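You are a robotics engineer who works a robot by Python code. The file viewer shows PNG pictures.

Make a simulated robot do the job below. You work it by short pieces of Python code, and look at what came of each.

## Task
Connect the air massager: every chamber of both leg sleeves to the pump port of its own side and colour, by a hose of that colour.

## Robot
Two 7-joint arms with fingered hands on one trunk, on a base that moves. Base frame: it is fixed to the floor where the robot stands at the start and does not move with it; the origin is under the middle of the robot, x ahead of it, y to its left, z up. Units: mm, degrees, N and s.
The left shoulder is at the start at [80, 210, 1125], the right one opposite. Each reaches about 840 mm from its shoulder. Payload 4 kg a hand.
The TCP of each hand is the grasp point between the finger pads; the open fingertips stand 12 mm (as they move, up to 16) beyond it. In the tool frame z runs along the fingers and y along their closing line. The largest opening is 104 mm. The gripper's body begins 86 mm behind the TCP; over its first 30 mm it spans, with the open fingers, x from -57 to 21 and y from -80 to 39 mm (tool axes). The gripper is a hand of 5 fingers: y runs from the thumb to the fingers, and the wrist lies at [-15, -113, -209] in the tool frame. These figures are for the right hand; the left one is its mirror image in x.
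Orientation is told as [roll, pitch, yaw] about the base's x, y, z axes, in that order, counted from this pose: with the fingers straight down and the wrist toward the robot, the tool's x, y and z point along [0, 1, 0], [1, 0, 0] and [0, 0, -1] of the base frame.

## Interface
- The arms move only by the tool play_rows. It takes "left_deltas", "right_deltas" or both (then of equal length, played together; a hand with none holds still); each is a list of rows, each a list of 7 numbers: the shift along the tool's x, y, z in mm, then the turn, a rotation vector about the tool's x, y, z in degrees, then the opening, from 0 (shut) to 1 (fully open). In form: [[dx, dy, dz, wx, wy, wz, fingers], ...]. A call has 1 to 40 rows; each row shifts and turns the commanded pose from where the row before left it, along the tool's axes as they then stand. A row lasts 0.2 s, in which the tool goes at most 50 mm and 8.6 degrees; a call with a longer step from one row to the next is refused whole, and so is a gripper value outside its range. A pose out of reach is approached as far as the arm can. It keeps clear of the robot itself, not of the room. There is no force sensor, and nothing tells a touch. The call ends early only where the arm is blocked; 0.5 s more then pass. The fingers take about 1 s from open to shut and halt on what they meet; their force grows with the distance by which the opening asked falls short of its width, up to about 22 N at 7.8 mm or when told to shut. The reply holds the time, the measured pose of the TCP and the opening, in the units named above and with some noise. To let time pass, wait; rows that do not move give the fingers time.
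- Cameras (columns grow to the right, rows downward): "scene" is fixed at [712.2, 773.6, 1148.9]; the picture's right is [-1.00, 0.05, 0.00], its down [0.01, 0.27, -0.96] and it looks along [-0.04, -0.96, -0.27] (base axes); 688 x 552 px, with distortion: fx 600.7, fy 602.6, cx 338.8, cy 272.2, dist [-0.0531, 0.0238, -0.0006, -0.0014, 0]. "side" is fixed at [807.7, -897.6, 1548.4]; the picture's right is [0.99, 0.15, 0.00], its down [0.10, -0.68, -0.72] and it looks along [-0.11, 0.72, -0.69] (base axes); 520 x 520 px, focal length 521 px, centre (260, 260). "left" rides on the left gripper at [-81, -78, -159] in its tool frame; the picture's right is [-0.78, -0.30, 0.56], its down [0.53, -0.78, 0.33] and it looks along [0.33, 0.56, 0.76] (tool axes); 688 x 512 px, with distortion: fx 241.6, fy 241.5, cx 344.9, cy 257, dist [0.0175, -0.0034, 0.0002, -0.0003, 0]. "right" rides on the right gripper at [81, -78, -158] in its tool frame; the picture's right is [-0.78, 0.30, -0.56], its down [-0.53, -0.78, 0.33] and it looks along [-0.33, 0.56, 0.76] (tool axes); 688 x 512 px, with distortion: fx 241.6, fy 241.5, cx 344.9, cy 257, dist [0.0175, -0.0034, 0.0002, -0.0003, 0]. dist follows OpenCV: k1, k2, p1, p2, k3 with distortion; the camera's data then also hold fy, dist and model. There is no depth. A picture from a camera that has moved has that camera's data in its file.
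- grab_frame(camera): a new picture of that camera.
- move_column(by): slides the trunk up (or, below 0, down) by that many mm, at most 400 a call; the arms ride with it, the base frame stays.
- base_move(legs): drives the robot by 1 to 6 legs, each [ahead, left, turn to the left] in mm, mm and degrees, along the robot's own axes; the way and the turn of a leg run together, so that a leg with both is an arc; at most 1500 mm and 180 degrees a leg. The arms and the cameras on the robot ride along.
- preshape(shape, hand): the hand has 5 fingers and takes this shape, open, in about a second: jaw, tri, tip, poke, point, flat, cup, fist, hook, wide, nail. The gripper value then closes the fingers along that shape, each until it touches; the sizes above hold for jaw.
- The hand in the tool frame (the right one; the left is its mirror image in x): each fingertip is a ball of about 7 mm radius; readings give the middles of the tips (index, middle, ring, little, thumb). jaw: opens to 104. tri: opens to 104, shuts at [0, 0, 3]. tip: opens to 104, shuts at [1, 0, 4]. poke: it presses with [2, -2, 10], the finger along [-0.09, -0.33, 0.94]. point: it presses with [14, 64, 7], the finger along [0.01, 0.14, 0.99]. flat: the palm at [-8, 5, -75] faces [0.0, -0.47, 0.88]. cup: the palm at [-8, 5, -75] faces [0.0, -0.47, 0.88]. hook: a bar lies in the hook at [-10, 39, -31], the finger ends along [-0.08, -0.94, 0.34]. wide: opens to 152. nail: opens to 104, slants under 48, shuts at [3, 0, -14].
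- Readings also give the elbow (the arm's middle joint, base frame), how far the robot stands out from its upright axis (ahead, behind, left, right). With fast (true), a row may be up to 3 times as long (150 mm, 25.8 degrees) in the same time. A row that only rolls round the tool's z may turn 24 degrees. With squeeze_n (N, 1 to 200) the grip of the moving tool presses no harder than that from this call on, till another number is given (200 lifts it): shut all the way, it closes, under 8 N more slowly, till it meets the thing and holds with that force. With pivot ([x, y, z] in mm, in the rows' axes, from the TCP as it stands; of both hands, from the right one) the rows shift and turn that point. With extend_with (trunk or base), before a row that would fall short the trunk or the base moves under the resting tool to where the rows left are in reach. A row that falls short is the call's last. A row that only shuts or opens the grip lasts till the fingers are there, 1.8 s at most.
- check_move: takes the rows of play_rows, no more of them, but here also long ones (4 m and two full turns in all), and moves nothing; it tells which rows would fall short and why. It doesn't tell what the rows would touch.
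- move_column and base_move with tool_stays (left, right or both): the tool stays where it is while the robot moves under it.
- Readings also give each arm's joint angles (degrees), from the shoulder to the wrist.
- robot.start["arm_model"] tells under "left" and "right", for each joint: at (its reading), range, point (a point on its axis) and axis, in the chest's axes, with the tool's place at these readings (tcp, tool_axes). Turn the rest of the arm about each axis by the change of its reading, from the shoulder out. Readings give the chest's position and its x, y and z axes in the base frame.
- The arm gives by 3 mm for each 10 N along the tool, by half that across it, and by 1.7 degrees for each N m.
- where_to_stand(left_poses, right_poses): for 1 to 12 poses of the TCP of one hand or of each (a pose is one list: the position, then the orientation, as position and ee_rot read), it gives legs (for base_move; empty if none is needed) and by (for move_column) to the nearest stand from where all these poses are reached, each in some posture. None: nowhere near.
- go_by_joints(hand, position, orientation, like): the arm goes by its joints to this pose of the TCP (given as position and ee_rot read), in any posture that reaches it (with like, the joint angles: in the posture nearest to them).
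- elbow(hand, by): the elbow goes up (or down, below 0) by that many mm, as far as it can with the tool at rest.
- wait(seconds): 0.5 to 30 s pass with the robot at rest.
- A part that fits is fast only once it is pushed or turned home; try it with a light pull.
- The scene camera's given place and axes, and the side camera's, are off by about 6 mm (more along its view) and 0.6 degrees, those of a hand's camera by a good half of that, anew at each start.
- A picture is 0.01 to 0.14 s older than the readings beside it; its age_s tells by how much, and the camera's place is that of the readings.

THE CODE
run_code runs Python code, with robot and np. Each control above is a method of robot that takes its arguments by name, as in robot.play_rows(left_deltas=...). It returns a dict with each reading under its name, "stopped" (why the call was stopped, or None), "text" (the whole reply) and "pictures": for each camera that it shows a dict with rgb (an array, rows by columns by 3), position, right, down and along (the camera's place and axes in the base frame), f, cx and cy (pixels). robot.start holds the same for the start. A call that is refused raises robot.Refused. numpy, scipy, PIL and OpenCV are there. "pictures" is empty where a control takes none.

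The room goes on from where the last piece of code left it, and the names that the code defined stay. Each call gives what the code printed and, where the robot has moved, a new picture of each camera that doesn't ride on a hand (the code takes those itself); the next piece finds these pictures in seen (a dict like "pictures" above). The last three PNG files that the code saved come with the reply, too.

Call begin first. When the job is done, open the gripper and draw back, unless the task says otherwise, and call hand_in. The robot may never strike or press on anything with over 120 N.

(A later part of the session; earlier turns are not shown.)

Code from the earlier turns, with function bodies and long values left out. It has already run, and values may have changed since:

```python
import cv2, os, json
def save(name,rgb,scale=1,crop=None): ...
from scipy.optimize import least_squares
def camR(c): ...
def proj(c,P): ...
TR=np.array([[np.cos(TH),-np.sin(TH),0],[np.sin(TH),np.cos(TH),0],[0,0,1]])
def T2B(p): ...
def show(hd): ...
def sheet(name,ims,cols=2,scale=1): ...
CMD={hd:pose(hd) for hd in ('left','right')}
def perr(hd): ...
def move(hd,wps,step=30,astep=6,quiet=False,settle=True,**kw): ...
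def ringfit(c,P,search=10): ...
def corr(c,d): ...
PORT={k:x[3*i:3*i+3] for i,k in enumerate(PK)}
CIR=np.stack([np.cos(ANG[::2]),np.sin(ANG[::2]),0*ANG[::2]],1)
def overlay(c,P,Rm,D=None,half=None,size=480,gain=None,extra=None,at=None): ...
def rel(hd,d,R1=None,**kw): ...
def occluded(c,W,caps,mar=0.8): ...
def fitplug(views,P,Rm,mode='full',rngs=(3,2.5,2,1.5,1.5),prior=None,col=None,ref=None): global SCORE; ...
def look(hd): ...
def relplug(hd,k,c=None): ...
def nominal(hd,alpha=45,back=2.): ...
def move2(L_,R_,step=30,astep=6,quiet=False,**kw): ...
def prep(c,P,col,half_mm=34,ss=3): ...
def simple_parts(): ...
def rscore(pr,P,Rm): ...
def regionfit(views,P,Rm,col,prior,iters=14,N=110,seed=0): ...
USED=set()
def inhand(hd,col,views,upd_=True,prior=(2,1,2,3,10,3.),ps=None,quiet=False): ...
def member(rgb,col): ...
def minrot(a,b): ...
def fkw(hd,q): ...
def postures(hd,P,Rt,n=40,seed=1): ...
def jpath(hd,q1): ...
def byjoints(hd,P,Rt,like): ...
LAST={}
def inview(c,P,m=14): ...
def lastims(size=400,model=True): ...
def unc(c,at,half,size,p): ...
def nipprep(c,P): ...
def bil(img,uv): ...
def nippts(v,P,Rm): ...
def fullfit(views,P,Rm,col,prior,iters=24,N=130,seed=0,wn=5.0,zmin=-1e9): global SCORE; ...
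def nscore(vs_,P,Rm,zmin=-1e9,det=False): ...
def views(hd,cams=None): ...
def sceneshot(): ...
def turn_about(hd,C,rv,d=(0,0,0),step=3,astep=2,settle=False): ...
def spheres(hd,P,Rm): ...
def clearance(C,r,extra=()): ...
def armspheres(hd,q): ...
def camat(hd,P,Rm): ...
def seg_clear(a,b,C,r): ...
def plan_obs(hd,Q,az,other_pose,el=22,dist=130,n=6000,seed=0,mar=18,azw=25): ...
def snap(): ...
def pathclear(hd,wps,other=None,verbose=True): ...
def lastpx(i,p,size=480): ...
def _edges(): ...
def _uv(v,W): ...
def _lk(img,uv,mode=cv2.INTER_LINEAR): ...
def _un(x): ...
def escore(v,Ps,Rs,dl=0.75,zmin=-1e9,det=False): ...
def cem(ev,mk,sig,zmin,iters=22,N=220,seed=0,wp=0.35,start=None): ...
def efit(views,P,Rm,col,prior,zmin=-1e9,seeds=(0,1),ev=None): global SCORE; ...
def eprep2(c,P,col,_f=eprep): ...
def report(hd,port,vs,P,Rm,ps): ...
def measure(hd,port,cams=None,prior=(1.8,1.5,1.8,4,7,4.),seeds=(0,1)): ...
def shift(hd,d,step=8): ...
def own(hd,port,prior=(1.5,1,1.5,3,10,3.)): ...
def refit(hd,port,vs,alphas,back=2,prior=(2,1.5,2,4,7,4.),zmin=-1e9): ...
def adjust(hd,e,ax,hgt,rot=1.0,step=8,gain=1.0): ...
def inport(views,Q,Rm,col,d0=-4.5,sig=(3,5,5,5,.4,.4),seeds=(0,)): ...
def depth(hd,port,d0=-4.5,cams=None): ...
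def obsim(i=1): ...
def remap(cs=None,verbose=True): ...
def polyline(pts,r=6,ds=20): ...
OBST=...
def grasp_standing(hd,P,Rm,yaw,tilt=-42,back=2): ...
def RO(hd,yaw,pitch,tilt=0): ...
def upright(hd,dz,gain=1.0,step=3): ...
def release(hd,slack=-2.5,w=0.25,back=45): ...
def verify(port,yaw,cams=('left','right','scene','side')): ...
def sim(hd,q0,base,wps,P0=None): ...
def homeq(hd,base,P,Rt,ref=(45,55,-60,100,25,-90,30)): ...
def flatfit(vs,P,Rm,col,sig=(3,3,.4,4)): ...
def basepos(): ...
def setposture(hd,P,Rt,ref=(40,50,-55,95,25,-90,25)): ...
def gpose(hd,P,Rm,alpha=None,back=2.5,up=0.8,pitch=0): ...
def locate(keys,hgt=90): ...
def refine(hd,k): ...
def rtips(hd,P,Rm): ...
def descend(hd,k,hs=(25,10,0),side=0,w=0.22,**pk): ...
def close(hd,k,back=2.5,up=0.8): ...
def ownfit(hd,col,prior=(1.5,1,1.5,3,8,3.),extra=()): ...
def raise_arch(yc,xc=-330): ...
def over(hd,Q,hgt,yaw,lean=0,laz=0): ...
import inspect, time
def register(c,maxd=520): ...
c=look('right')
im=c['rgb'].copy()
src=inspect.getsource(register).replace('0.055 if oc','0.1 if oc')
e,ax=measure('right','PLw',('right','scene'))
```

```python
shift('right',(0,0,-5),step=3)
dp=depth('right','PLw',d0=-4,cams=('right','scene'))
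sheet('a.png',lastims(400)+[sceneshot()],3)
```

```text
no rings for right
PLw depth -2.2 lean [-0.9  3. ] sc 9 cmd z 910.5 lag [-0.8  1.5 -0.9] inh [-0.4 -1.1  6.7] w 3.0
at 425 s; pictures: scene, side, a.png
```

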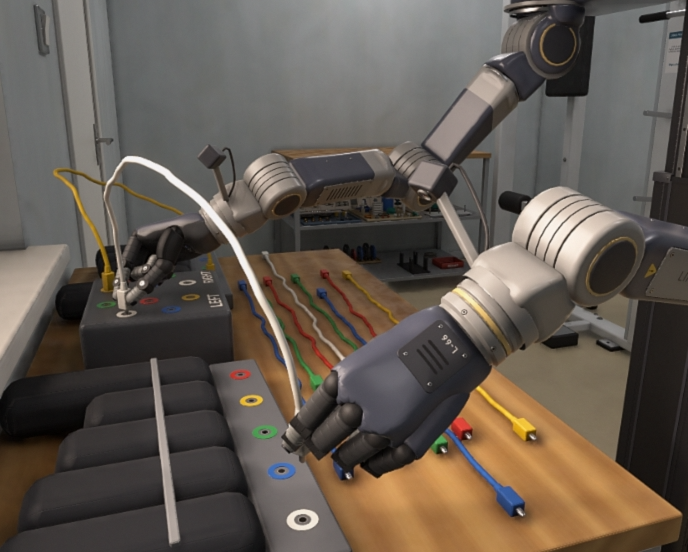

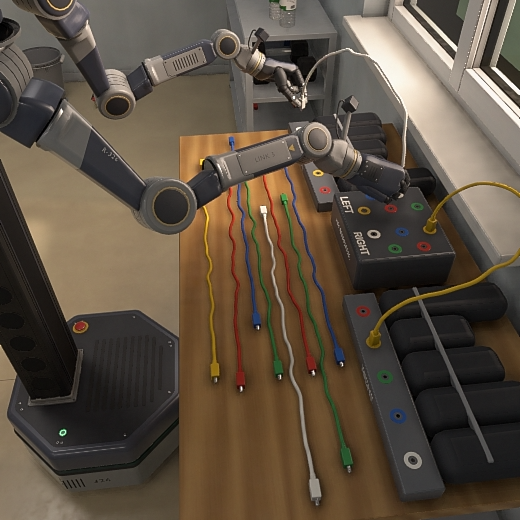

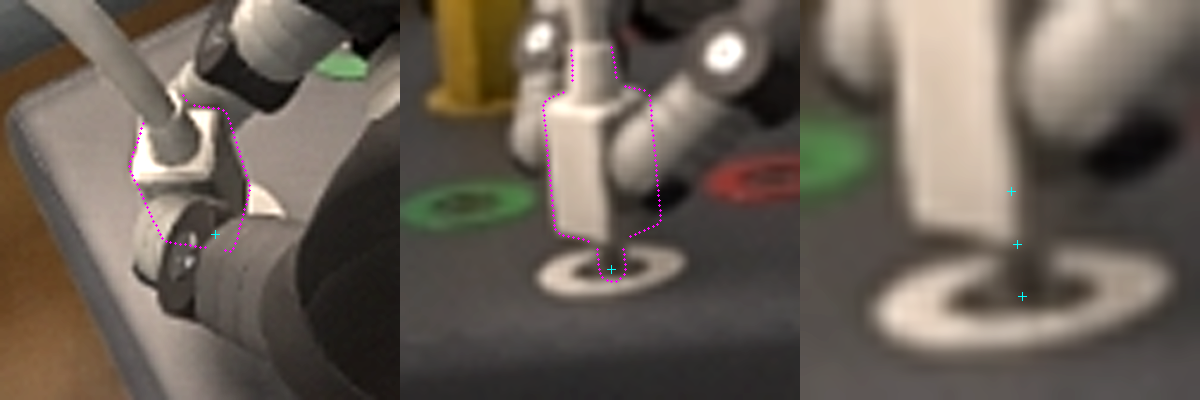

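```python
upright('right',-3,0.7)
dp=depth('right','PLw',d0=dp-2)
ims=lastims(400)+[sceneshot()]
upright('right',-2.5,0.7)
dp=depth('right','PLw',d0=dp-1)
sheet('a.png',ims+lastims(400)+[sceneshot()],3)
```

```text
PLw depth -3.0 lean [-0.5 -0.1] sc 9 cmd z 907.5 lag [-0.7  1.9 -1.9] inh [-0.8 -1.6  5.4] w 2.7
PLw depth -3.7 lean [-0.4 -0.7] sc 9 cmd z 905.0 lag [-0.5  1.6 -4.1] inh [-1.2 -1.1  5.5] w 2.5
at 427 s; pictures: scene, side, a.png
```

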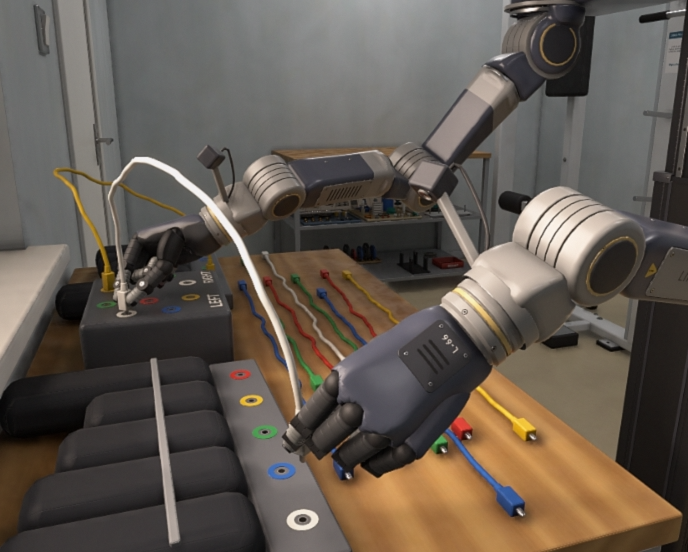

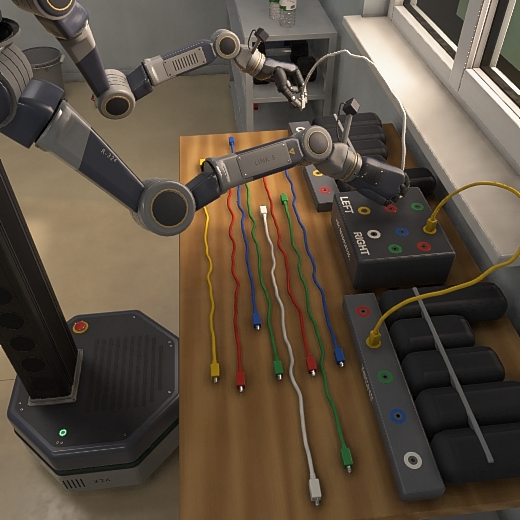

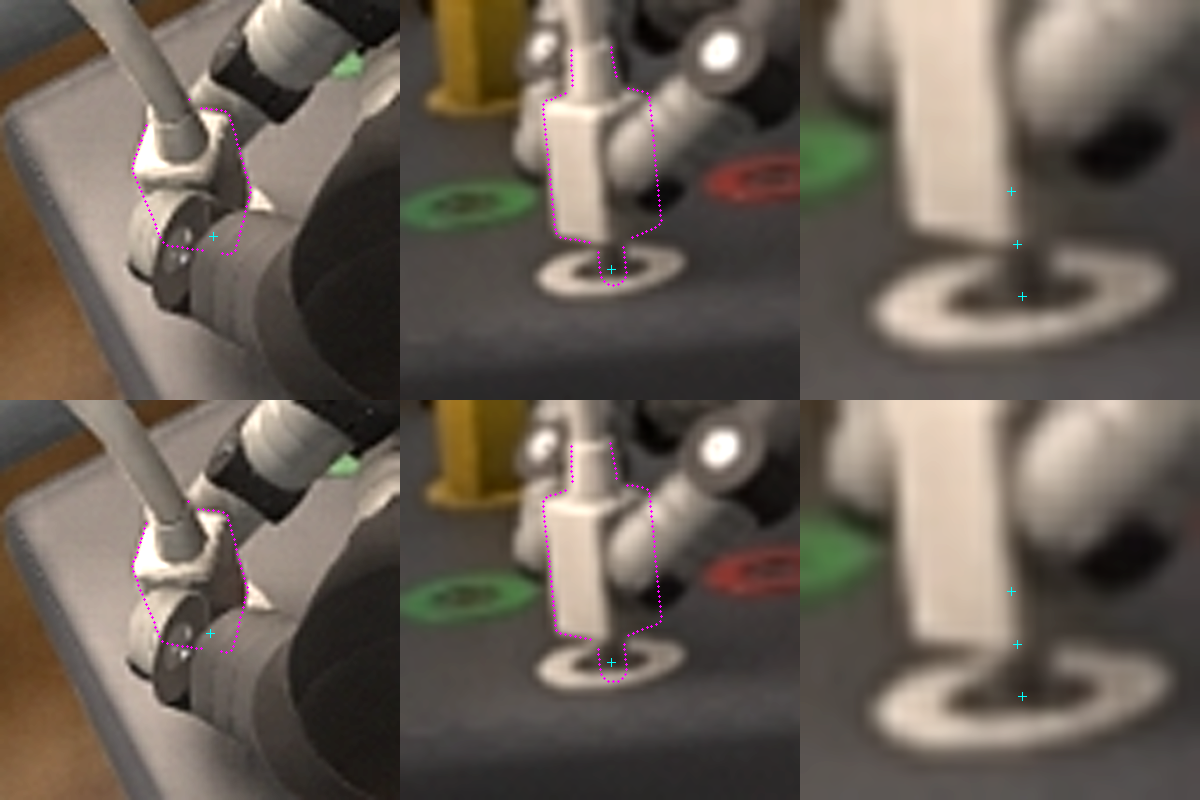

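```python
def push(hd,port,dp,dz=-2.3,maxlag=-12,n=8,gain=0.6,goal=-9.3):
    for i in range(n):
        if dp<goal: break
        if perr(hd)[0][2]<maxlag: print('lag limit'); break
        upright(hd,dz,gain); dp=depth(hd,port,d0=max(-10,dp-1.5))
    return dp
dp=push('right','PLw',dp)
sheet('a.png',lastims(400)+[sceneshot()],3)
```

```text
PLw depth -4.1 lean [-0.4 -0. ] sc 8 cmd z 902.7 lag [-0.4  0.6 -6. ] inh [-0.2  0.3  5.6] w 2.5
PLw depth -5.0 lean [-0.2 -1.7] sc 7 cmd z 900.4 lag [-0.2  2.4 -6.8] inh [-0.  -1.   5.5] w 2.6
PLw depth -6.3 lean [1.5 1.6] sc 6 cmd z 898.2 lag [-0.1 -0.1 -6.6] inh [0.3 1.1 4.1] w 2.6
PLw depth -8.7 lean [ 0.2 -0.1] sc 7 cmd z 895.8 lag [ -1.4   2.2 -10.2] inh [-1.4 -1.8  7.5] w 2.5
PLw depth -10.8 lean [0.5 0.4] sc 7 cmd z 893.5 lag [-0.3  0.8 -9. ] inh [-0.9 -0.   6.7] w 2.5
at 434 s; pictures: scene, side, a.png
```

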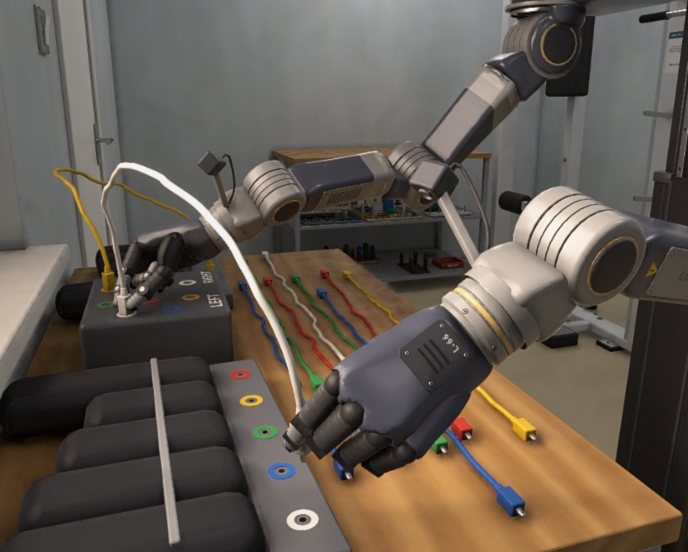

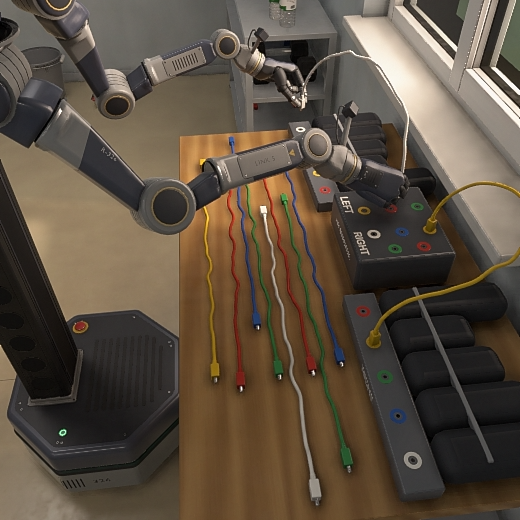

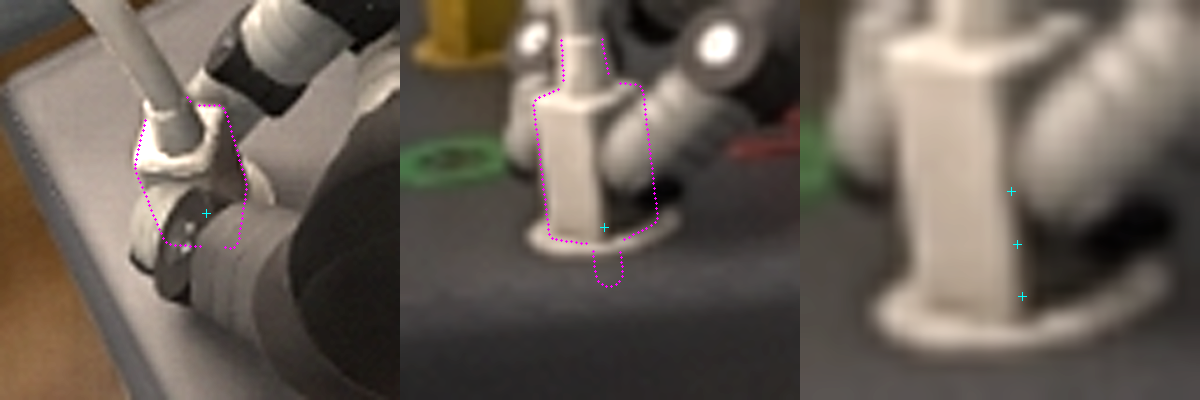

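```python
upright('right',-1,0)
release('right'); USED.add('PLw')
show('right')
print([ (o[0][[0,len(o[0])//2,-1]].round(), o[1][0]) for o in OBST])
ims=verify('PLw',-45,('right','scene','side'))
sheet('a.png',ims,3)
```

```text
right T [ -3.56  51.07 938.7 ] rpy [ 45.7  -3.8 -30.6] w 26.3 q [ 12.  43. -42.  65.  -6. -48.  96.] elb [-468. -113. 1006.]
[(array([[  61.,  -38.,  890.],
       [ 171., -217., 1009.],
       [-103., -253.,  835.]]), np.float64(10.0))]
  no rings for right
PLw depth -10.7 lean [ 0.  -1.4] sc 7
at 439 s; pictures: scene, side, a.png
```

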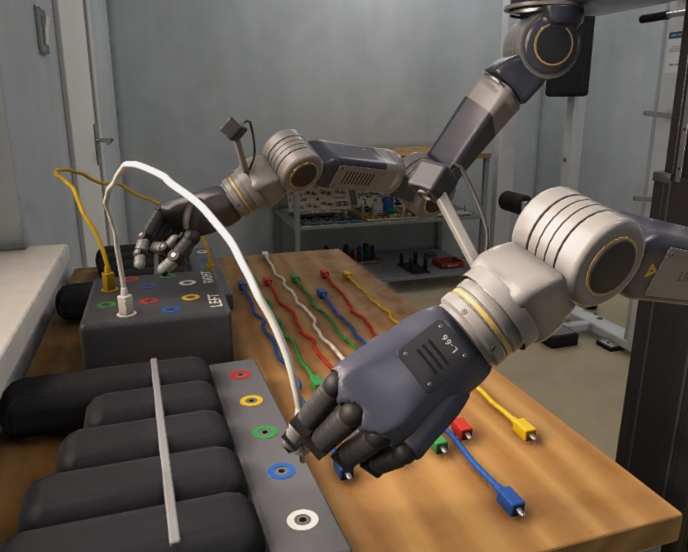

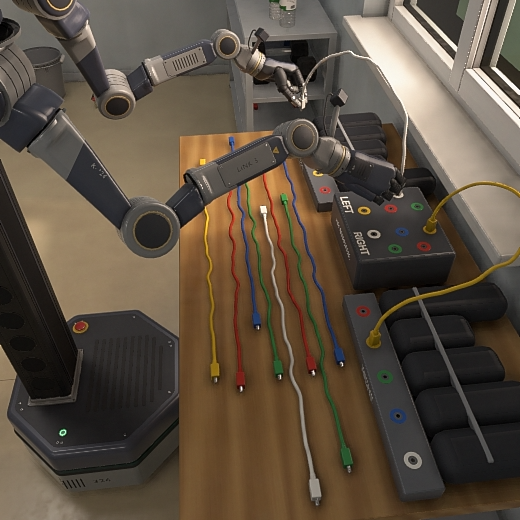

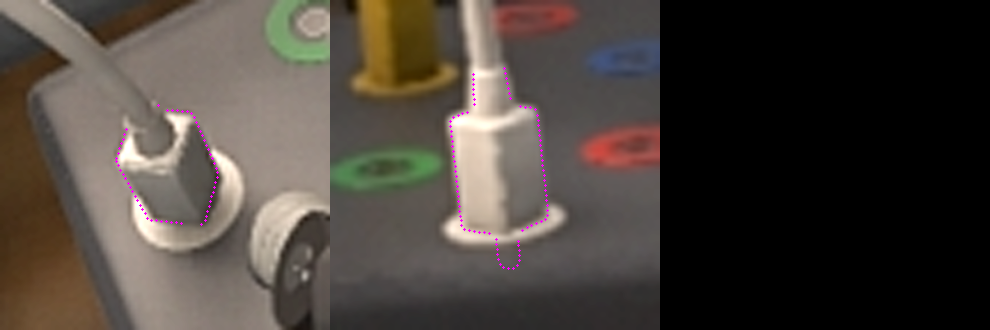

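```python
rel('right',TR@np.array([-60,-10,50]))
remap()
LAST['cams']=('left','scene','side')
vs=views('left'); e,ax=refit('left','SLw',vs,(35,47,55))
ims=lastims(400)
adjust('left',e,ax,12,step=12)
e,ax=measure('left','SLw')
sheet('a.png',ims+lastims(400),3)
```

```text
right T [-62.27  37.32 989.  ] rpy [ 45.7  -3.8 -30.6] w 26.3 q [ 20.  37. -43.  86.  -5. -61.  90.] elb [-500. -126.  987.]
  err [-3.43  2.92  1.4 ] [ 0.26 -0.25 -0.07]
SL 6 shift [-0.  0.] turn 0.00; SR 4 shift [0. 0.] turn -0.01; P 10 shift [-0. -0.] turn 0.01; 
[(2, 47), (2, 35), (1, 55)]
SLw tip [-0.4  3.6 53.8] lean [ 1.2 -5.1] | inh [-2.5 -0.9  4.1] al 42 sc 2 sp 0.0 w 8.4 lag [-0.6 -0.9 -1.2]
SLw tip [-1.  -0.1 12.7] lean [0.2 1.4] | inh [-3.8 -0.3  3.8] al 43 sc 1 sp 0.1 w 8.4 lag [-0.1 -1.8 -0.3]
at 442 s; pictures: scene, side, a.png
```

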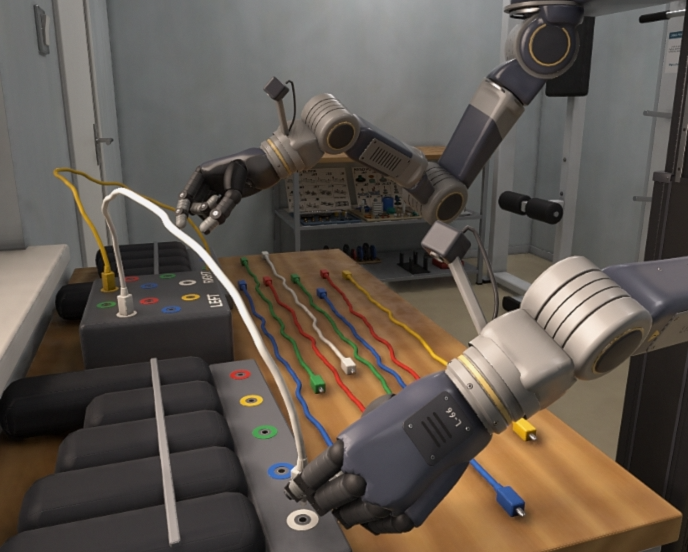

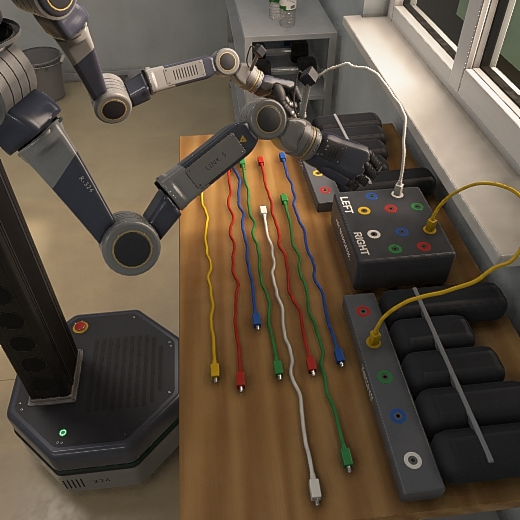

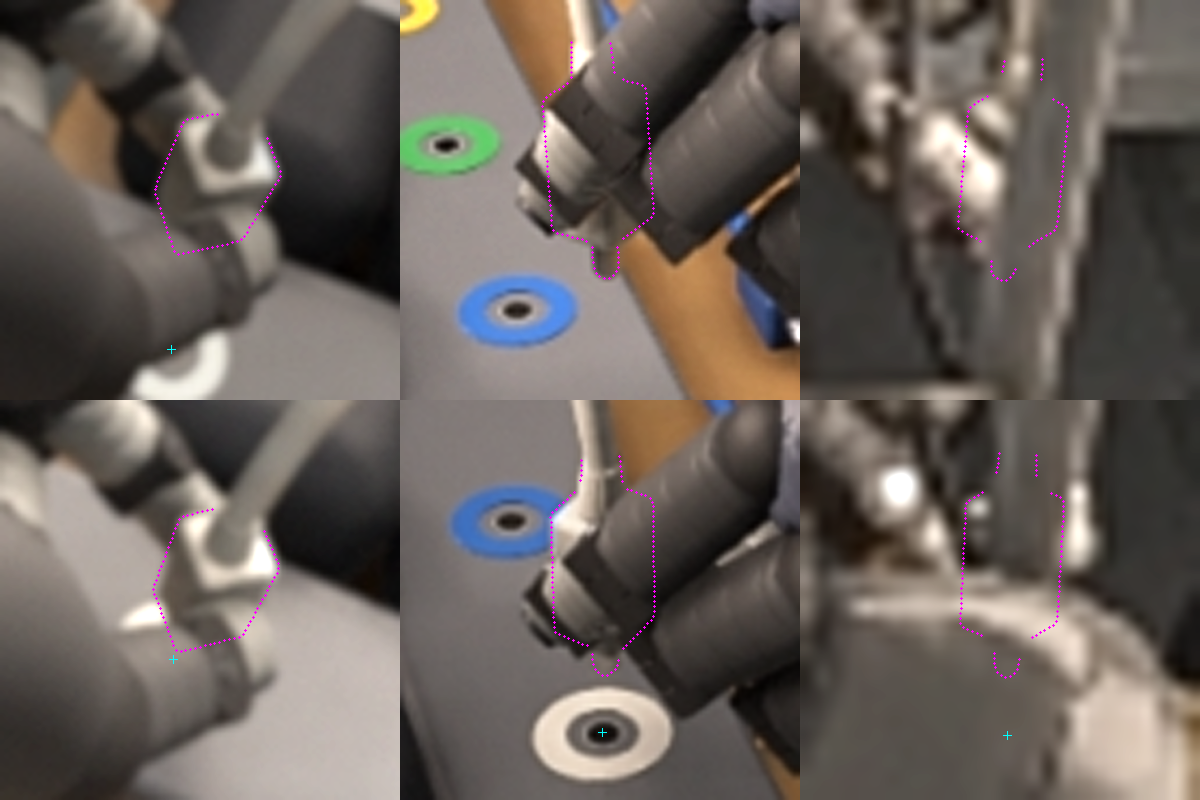

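```python
OB={'PRy':OBST[0]}
OB['PLw']=polyline([(33,82,900),(40,110,1000),(35,200,1070),(-10,320,1060),(-70,420,980),(-107,469,880)],r=25)
OBST[:]=list(OB.values())
g=plan_obs('right',PORT['SLw'],-130,CMD['left'],el=25,dist=140,azw=20)
for P,Rm,info,q in g: pathclear('right',[(T2B((-170,100,1000)),None),(P,Rm)])
```

```text
obs [-110.  274.  927.] [ 59. -51. -31.] (-136, 24, 298, 39) [ -7.  35. -65.  50. -90. -52. 161.]
obs [-83. 303. 943.] [-45. -34.  54.] (-140, 25, 246, 36) [-11.  48. -66.  56. -43. -42.  56.]
obs [-71. 348. 922.] [ 28. -57.  19.] (-128, 26, 264, 19) [-37.  44.  28.  29. -56.  32.  49.]
obs [-158.  327.  892.] [ 55. -26.  -8.] (-134, 29, 330, 45) [-30.  22.  -7.  62. -46.  -4.  98.]
 clearance (39, 12, array([-110.,  274.,  927.])) joint margin 11 q2min 21 q end [ -7.  35. -64.  50. -90. -52. 161.]
 clearance (36, 3, array([-83., 303., 943.])) joint margin 40 q2min 24 q end [ -9.  53. -77.  56. -38. -45.  62.]
 clearance (19, 1, array([-71., 348., 922.])) joint margin 0 q2min 23 q end [ -10.   54.  -85.   30. -107.  -35.  172.]
 clearance (45, 5, array([-158.,  327.,  892.])) joint margin 36 q2min 20 q end [ -8.  26. -44.  62. -67. -13. 136.]
at 442 s; pictures: none, as the robot has not moved
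```

```python
P,Rm,info,q=g[1]
move('right',[(T2B((-170,100,1000)),None),(P,Rm)],step=35,astep=7)
e,ax=measure('left','SLw',('left','right','scene'))
print([c.get('reg') for c in LAST['views']])
sheet('a.png',lastims(400)+lastims(400,False),3)
```

```text
right T [-81.57 301.88 942.2 ] rpy [-45.1 -34.1  67.9] w 26.3 q [ -9.  53. -77.  57. -37. -46.  61.] elb [-417.  -40. 1054.]
  err [-1.62  1.16  1.12] [ 0.23 -0.12  0.36]
SLw tip [-1.9 -0.2 12. ] lean [1.  1.3] | inh [-3.3 -0.6  3.9] al 42 sc 10 sp 0.0 w 8.6 lag [-0.  -1.8 -0.1]
[(4, 0.07412810300123596), (2, 0.002315264638177439), None]
at 446 s; pictures: scene, side, a.png
```

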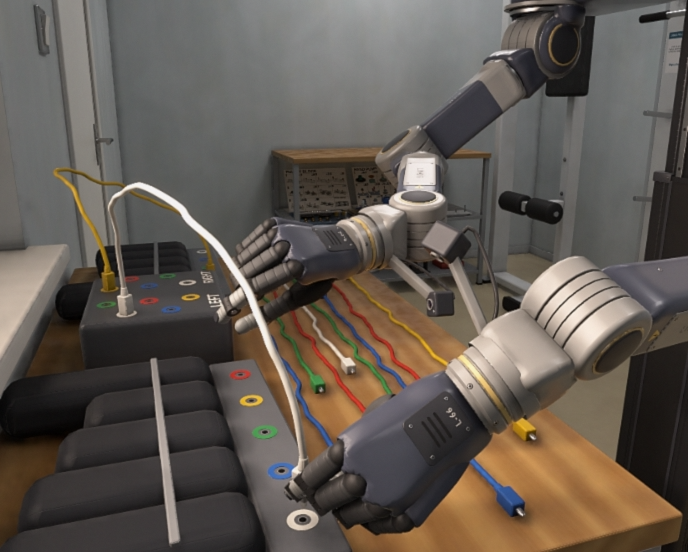

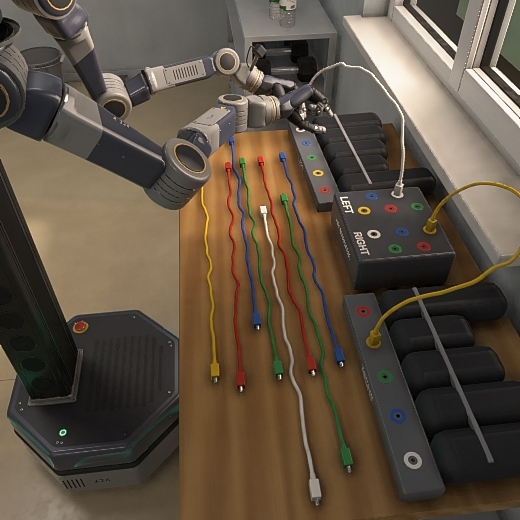

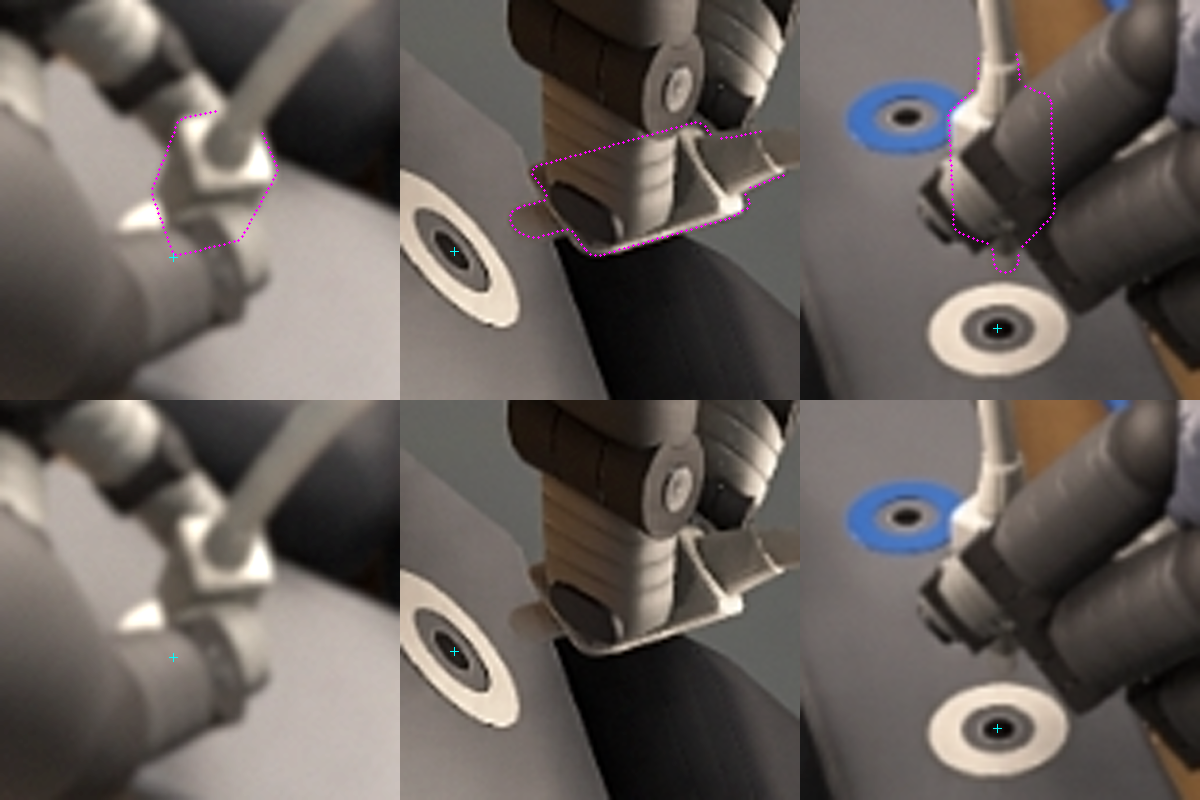

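```python
def align(hd,port,e,ax,hgt=2.5,tol=1.2,n=3):
    for i in range(n):
        adjust(hd,e,ax,hgt,rot=0.7,gain=0.8 if i else 1.0)
        e,ax=measure(hd,port)
        if np.hypot(e[0],e[1])<tol and np.degrees(np.arccos(-ax[2]))<3: break
    return e,ax
e,ax=align('left','SLw',e,ax)
sheet('a.png',lastims(400)+lastims(400,False),3)
```

```text
SLw tip [-1.1  0.4  2.1] lean [2.3 2.5] | inh [-2.2 -0.1  2.2] al 43 sc 11 sp 0.4 w 7.9 lag [ 0.3 -0.8  0.2]
SLw tip [-0.4 -0.8  3.1] lean [1.1 1.2] | inh [-1.7 -0.4  2.2] al 43 sc 13 sp 0.1 w 7.9 lag [-0.  -1.1 -0.8]
at 448 s; pictures: scene, side, a.png
```

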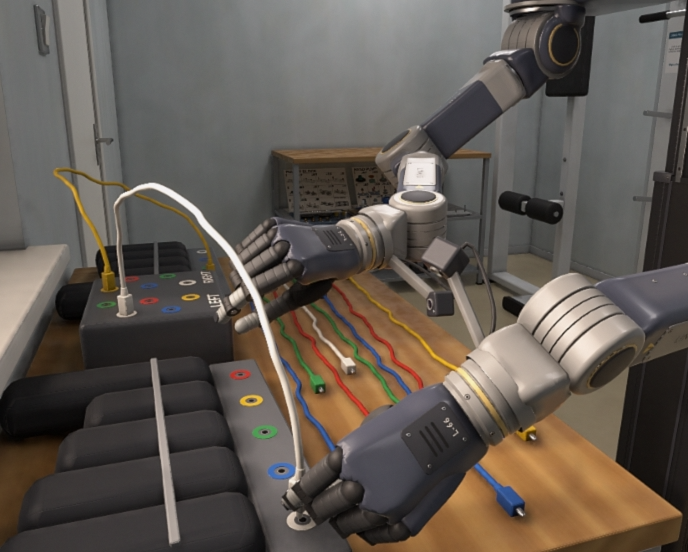

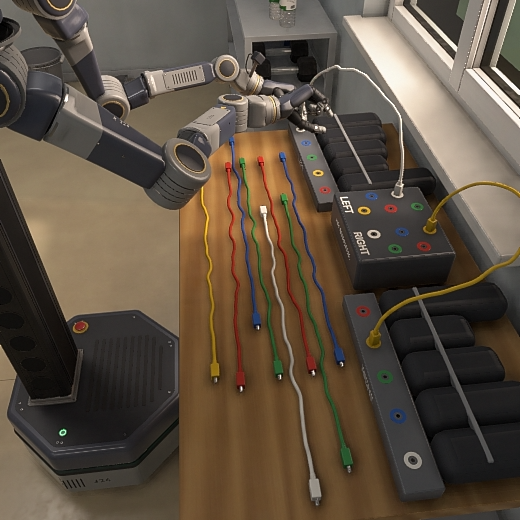

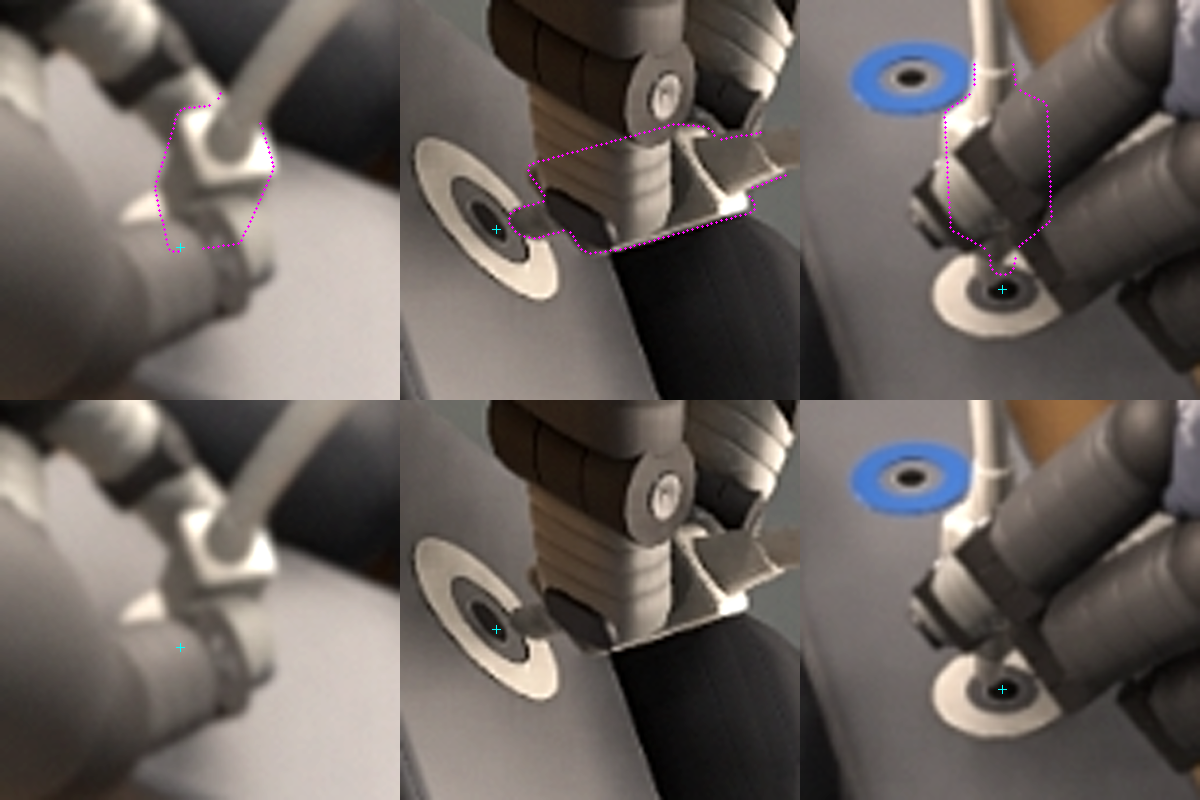

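```python
def zoom(cam,port,half_mm=16,size=500,reg=True):
    c=look(cam)
    if cam in CMD and reg: c=register(c)
    Q=PORT[port]; dist=(Q-c['position'])@camR(c)[2]
    return overlay(c,None,None,at=Q+[0,0,6],half=int(max(10,half_mm*c['f']/dist)),size=size,extra=[Q,Q+[0,0,5],Q+[0,0,10],Q+[0,0,15]])
sheet('a.png',[zoom('scene','SLw'),zoom('right','SLw')],2)
c=look('right')
for k,P in PORT.items():
    if np.linalg.norm(P-c['position'])>520 or k in USED or not inview(c,P): continue
    oc=occluded(c,P+14*CIR[::3],c.get('caps',[]),0).any(); oc2=occluded(c,P[None],c.get('caps',[]),-3).any()
    f=ringfit(c,P,search=4.5)
    print(k,oc,oc2,None if f is None else (np.round(f[0],1),round(f[1],3),round(f[2],1),np.round(f[3]-P,1)))
```

```text
SLw False False (array([104.9, 128. ]), np.float64(0.147), np.float32(87.8), array([-3.2, -1.2,  0. ]))
SLb False False (array([139.8, 226.6]), np.float64(0.26), np.float32(51.8), array([-2.8, -0.8,  0. ]))
SLg False False (array([173.1, 324. ]), np.float64(0.345), np.float32(33.2), array([-3.6, -0.3,  0. ]))
SLy False False (array([206.8, 422.2]), np.float64(0.093), np.float32(83.4), array([-3.6,  0.3,  0. ]))
PLg False False None
at 448 s; pictures: a.png
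```

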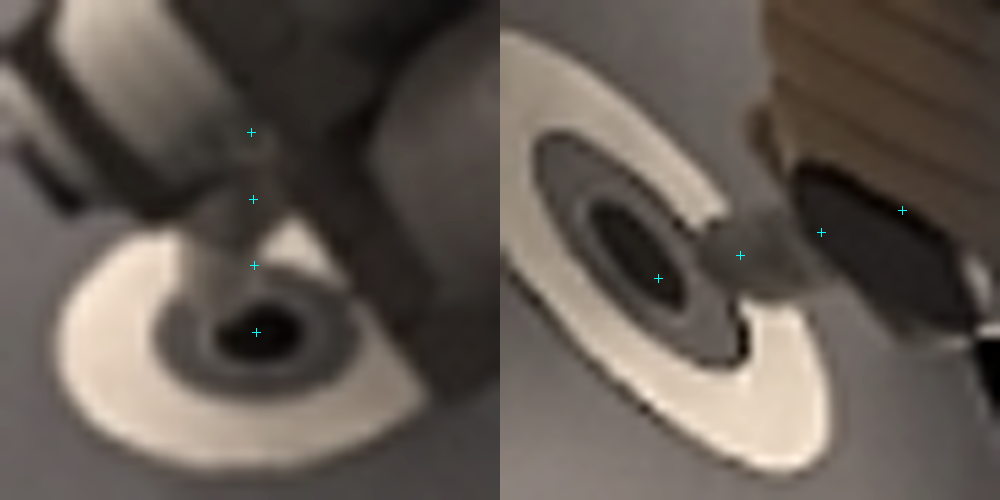

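```python
def register(c,maxd=520):
    obs=[]
    for k,P in PORT.items():
        if np.linalg.norm(P-c['position'])>maxd or k in USED or not inview(c,P): continue
        oc=occluded(c,P+14*CIR[::3],c.get('caps',[]),0).any()
        if oc and occluded(c,P[None],c.get('caps',[]),-3).any(): continue
        f=ringfit(c,P,search=4.5)
        if f is None or np.linalg.norm(f[3]-P)>8: continue
        if (oc and f[1]<0.12 and f[2]>25) or (not oc and ((f[1]<0.11 and f[2]>10) or (f[1]<0.3 and f[2]>30))): obs.append((P,f[0],k,f[1]))
    if not obs: print('  no rings for',c['hand']); return c
    W=np.array([o[0] for o in obs]); U=np.array([o[1] for o in obs]); sg=np.array([0.08+0.6*o[3] for o in obs])[:,None]
    o=least_squares(lambda d:np.r_[((proj(corr(c,d),W)-U)/sg).ravel(),d/np.array([1.3,1.3,1.3,.2,.2,.2])],np.zeros(6),loss='soft_l1')
    c2=corr(c,o.x); c2['reg']=([o_[2] for o_ in obs],round(float(np.abs(proj(c2,W)-U).mean()),2))
    dR=camR(c2).T@camR(c); p,r_=c['poses'][c['hand']]
    c2['true']=(c2['position']+dR@(p-c['position']),dR@r_)
    return c2
e,ax=measure('left','SLw')
print([c.get('reg') for c in LAST['views']])
sheet('a.png',lastims(400)+[zoom('scene','SLw',size=400),zoom('right','SLw',size=400)],3)
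```

```text
SLw tip [ 1.4 -0.9  2.2] lean [-0.7  0.4] | inh [-1.7  0.   3.6] al 43 sc 14 sp 0.0 w 7.9 lag [-0.  -1.1 -0.8]
[(['SLb', 'SLg', 'SLy'], 0.05), (['SLw', 'SLb', 'SLy'], 0.15), None]
at 448 s; pictures: a.png
```

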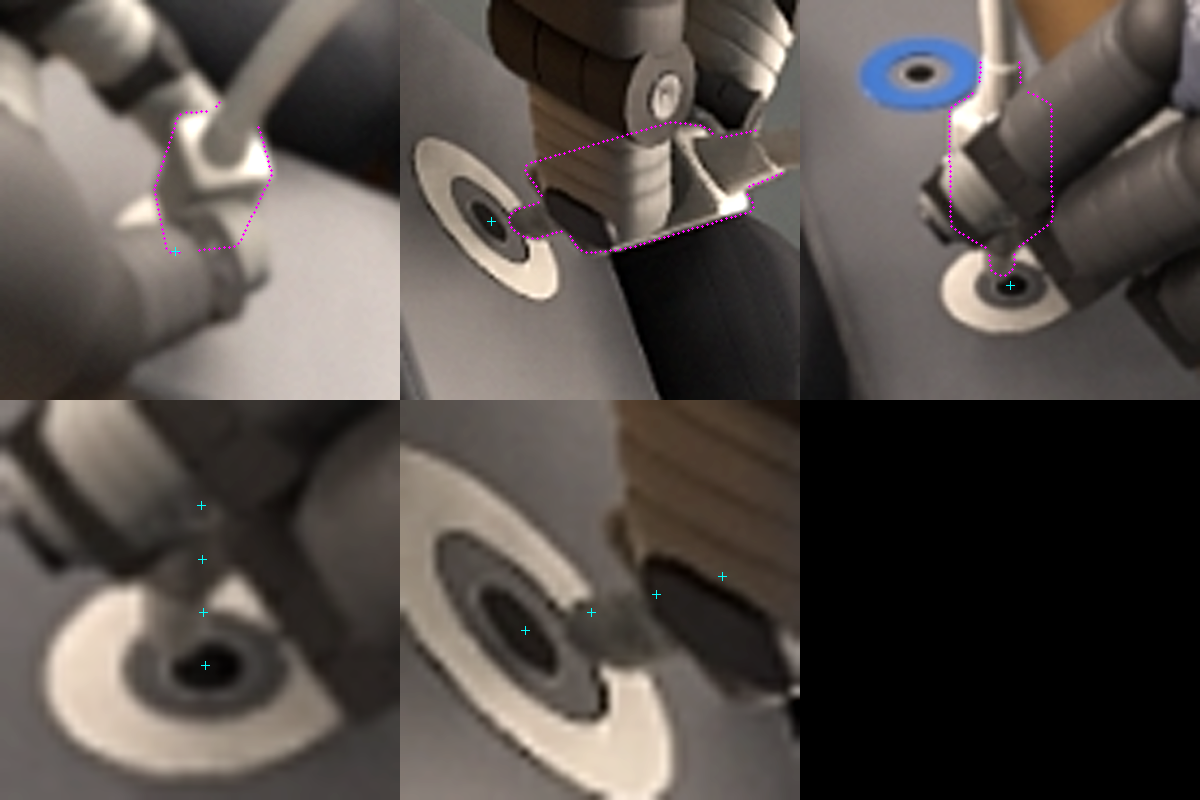

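```python
shift('left',TR@np.array([-2.0,0.4,0]),step=3)
im=[zoom('scene','SLw',size=400),zoom('right','SLw',size=400)]
shift('left',(0,0,-7),step=3)
dp=depth('left','SLw',d0=-3)
sheet('a.png',lastims(400)+im+[zoom('right','SLw',size=400)],3)
```

```text
SLw depth -3.1 lean [-1.8  1.9] sc 10 cmd z 849.7 lag [ 0.6 -2.3 -3. ] inh [-1.5  0.4  4. ] w 7.8
at 451 s; pictures: scene, side, a.png
```

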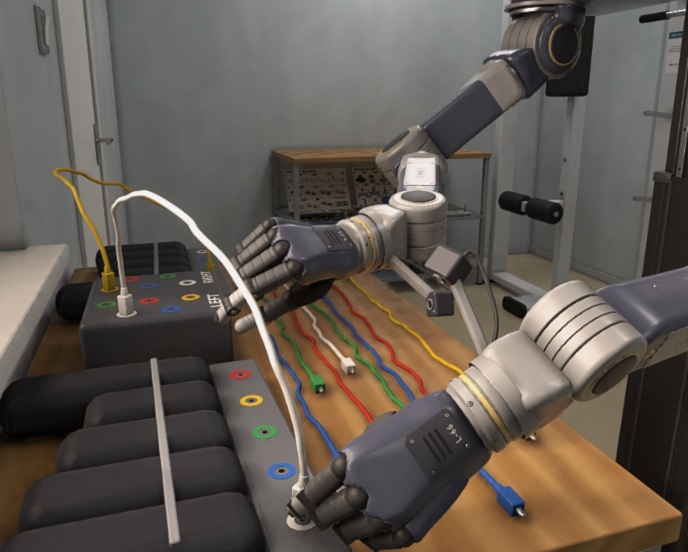

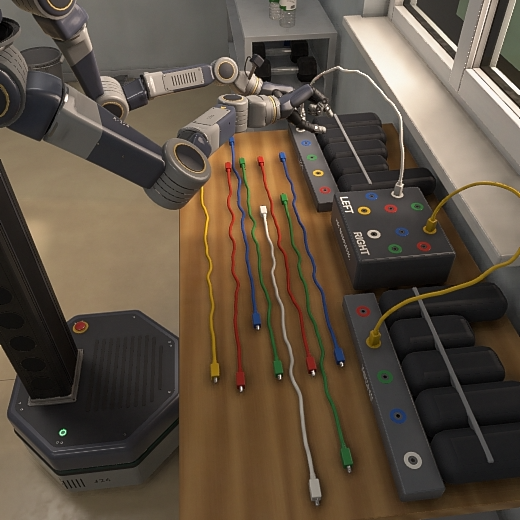

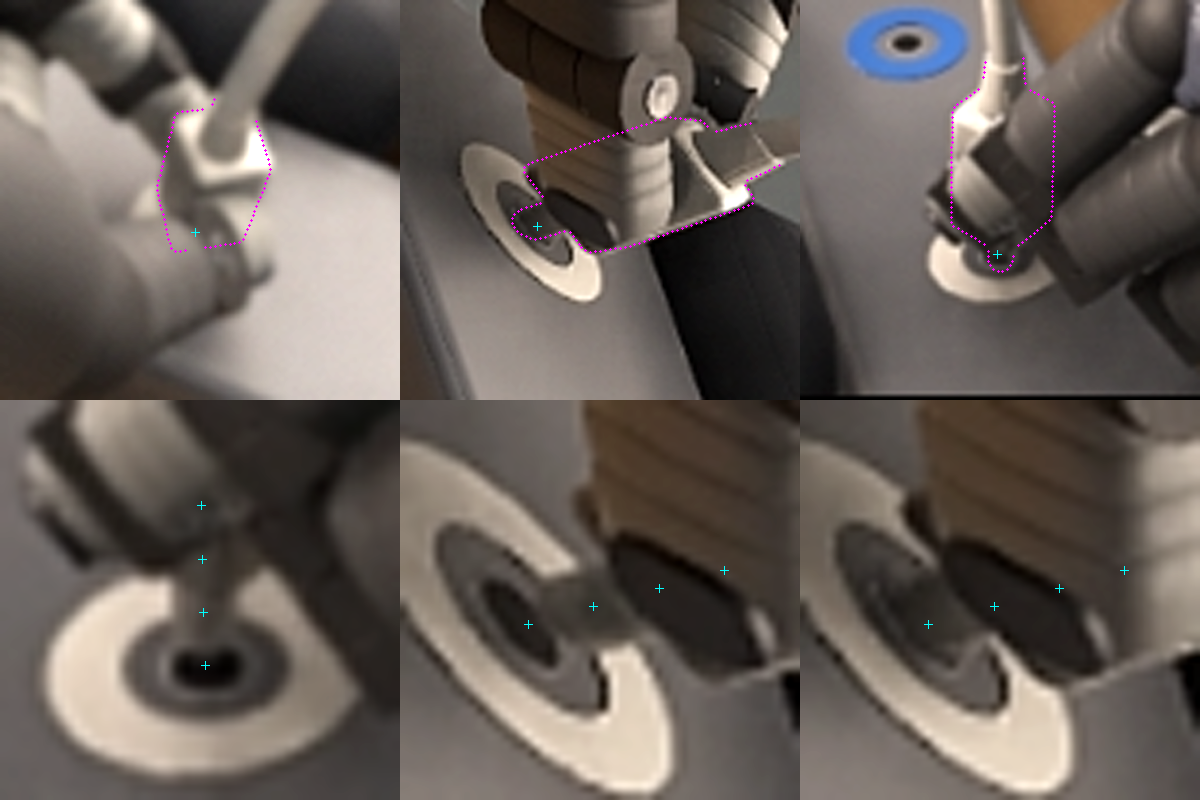

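```python
dp=push('left','SLw',dp)
sheet('a.png',lastims(400)+[zoom('scene','SLw',size=400),zoom('right','SLw',size=400)],3)
```

```text
SLw depth -4.3 lean [1.2 1.8] sc 7 cmd z 847.5 lag [-1.3 -2.1 -3.5] inh [-1.8 -1.1  3.3] w 7.3
SLw depth -4.5 lean [0.5 0.1] sc 10 cmd z 845.3 lag [ 0.3 -2.  -4.6] inh [-2.5  1.5  3.8] w 7.3
SLw depth -4.5 lean [ 1.5 -0.1] sc 8 cmd z 842.9 lag [-1.4 -1.5 -5.7] inh [-3.9  1.3  1.7] w 7.4
SLw depth -5.6 lean [1.1 1.1] sc 8 cmd z 840.6 lag [-1.1 -2.  -7.7] inh [-3.3  1.   3.4] w 8.4
SLw depth -10.5 lean [-1.1  1.2] sc 8 cmd z 838.3 lag [-0.8 -2.5 -5.9] inh [-2.3  0.4  4.4] w 8.8
at 456 s; pictures: scene, side, a.png
```

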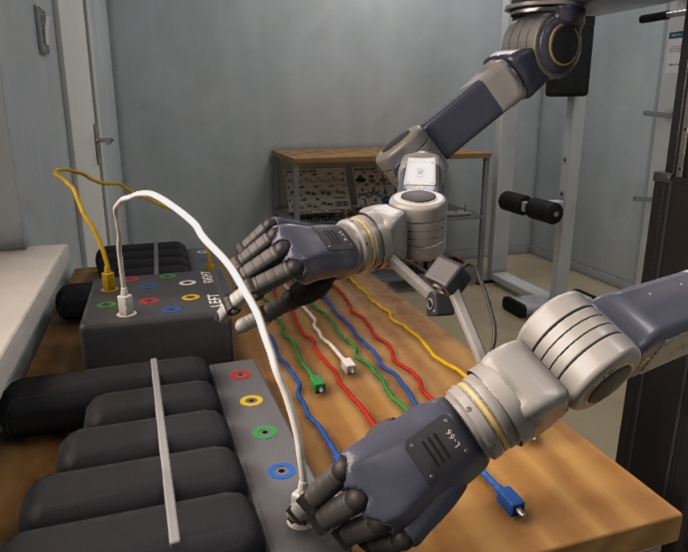

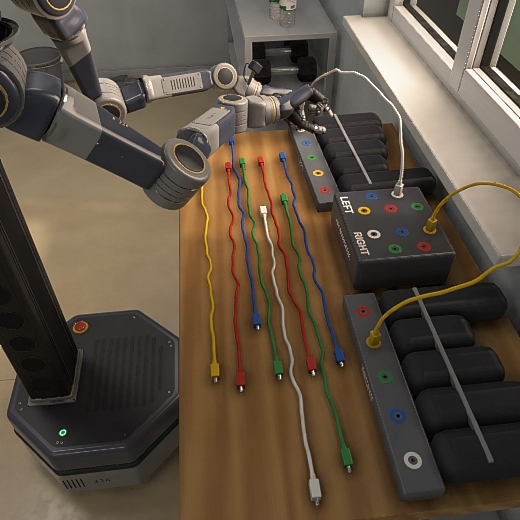

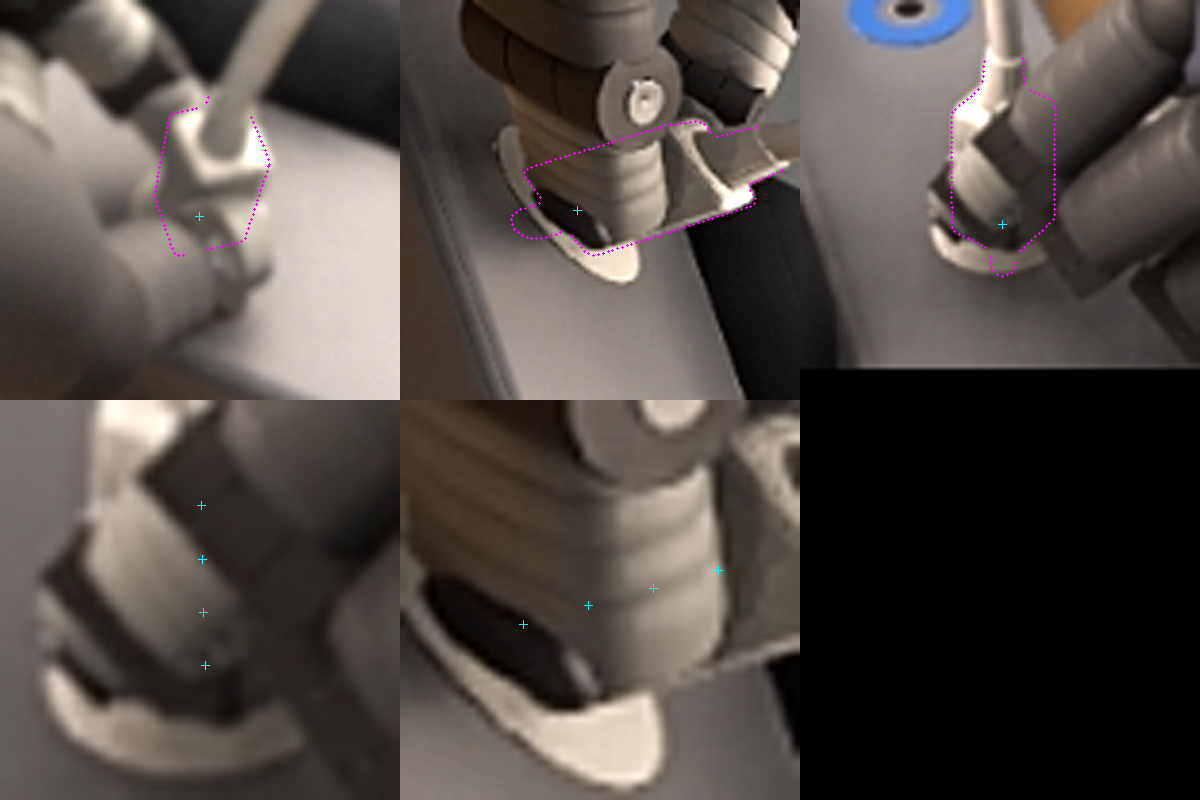

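```python
upright('left',-2,0.3)
release('left'); USED.add('SLw')
ims=verify('SLw',40,('left','right','scene'))
ims+=verify('PLw',-45,('scene','side'))
remap()
sheet('a.png',ims,3)
```

```text
SLw depth -10.3 lean [-1.5 -1.4] sc 5
PLw depth -10.0 lean [-0.4 -0.4] sc 8
SL 5 shift [ 0.1 -0.1] turn -0.07; SR 4 shift [0. 0.] turn -0.00; P 10 shift [ 0. -0.] turn 0.02;
at 461 s; pictures: scene, side, a.png
```

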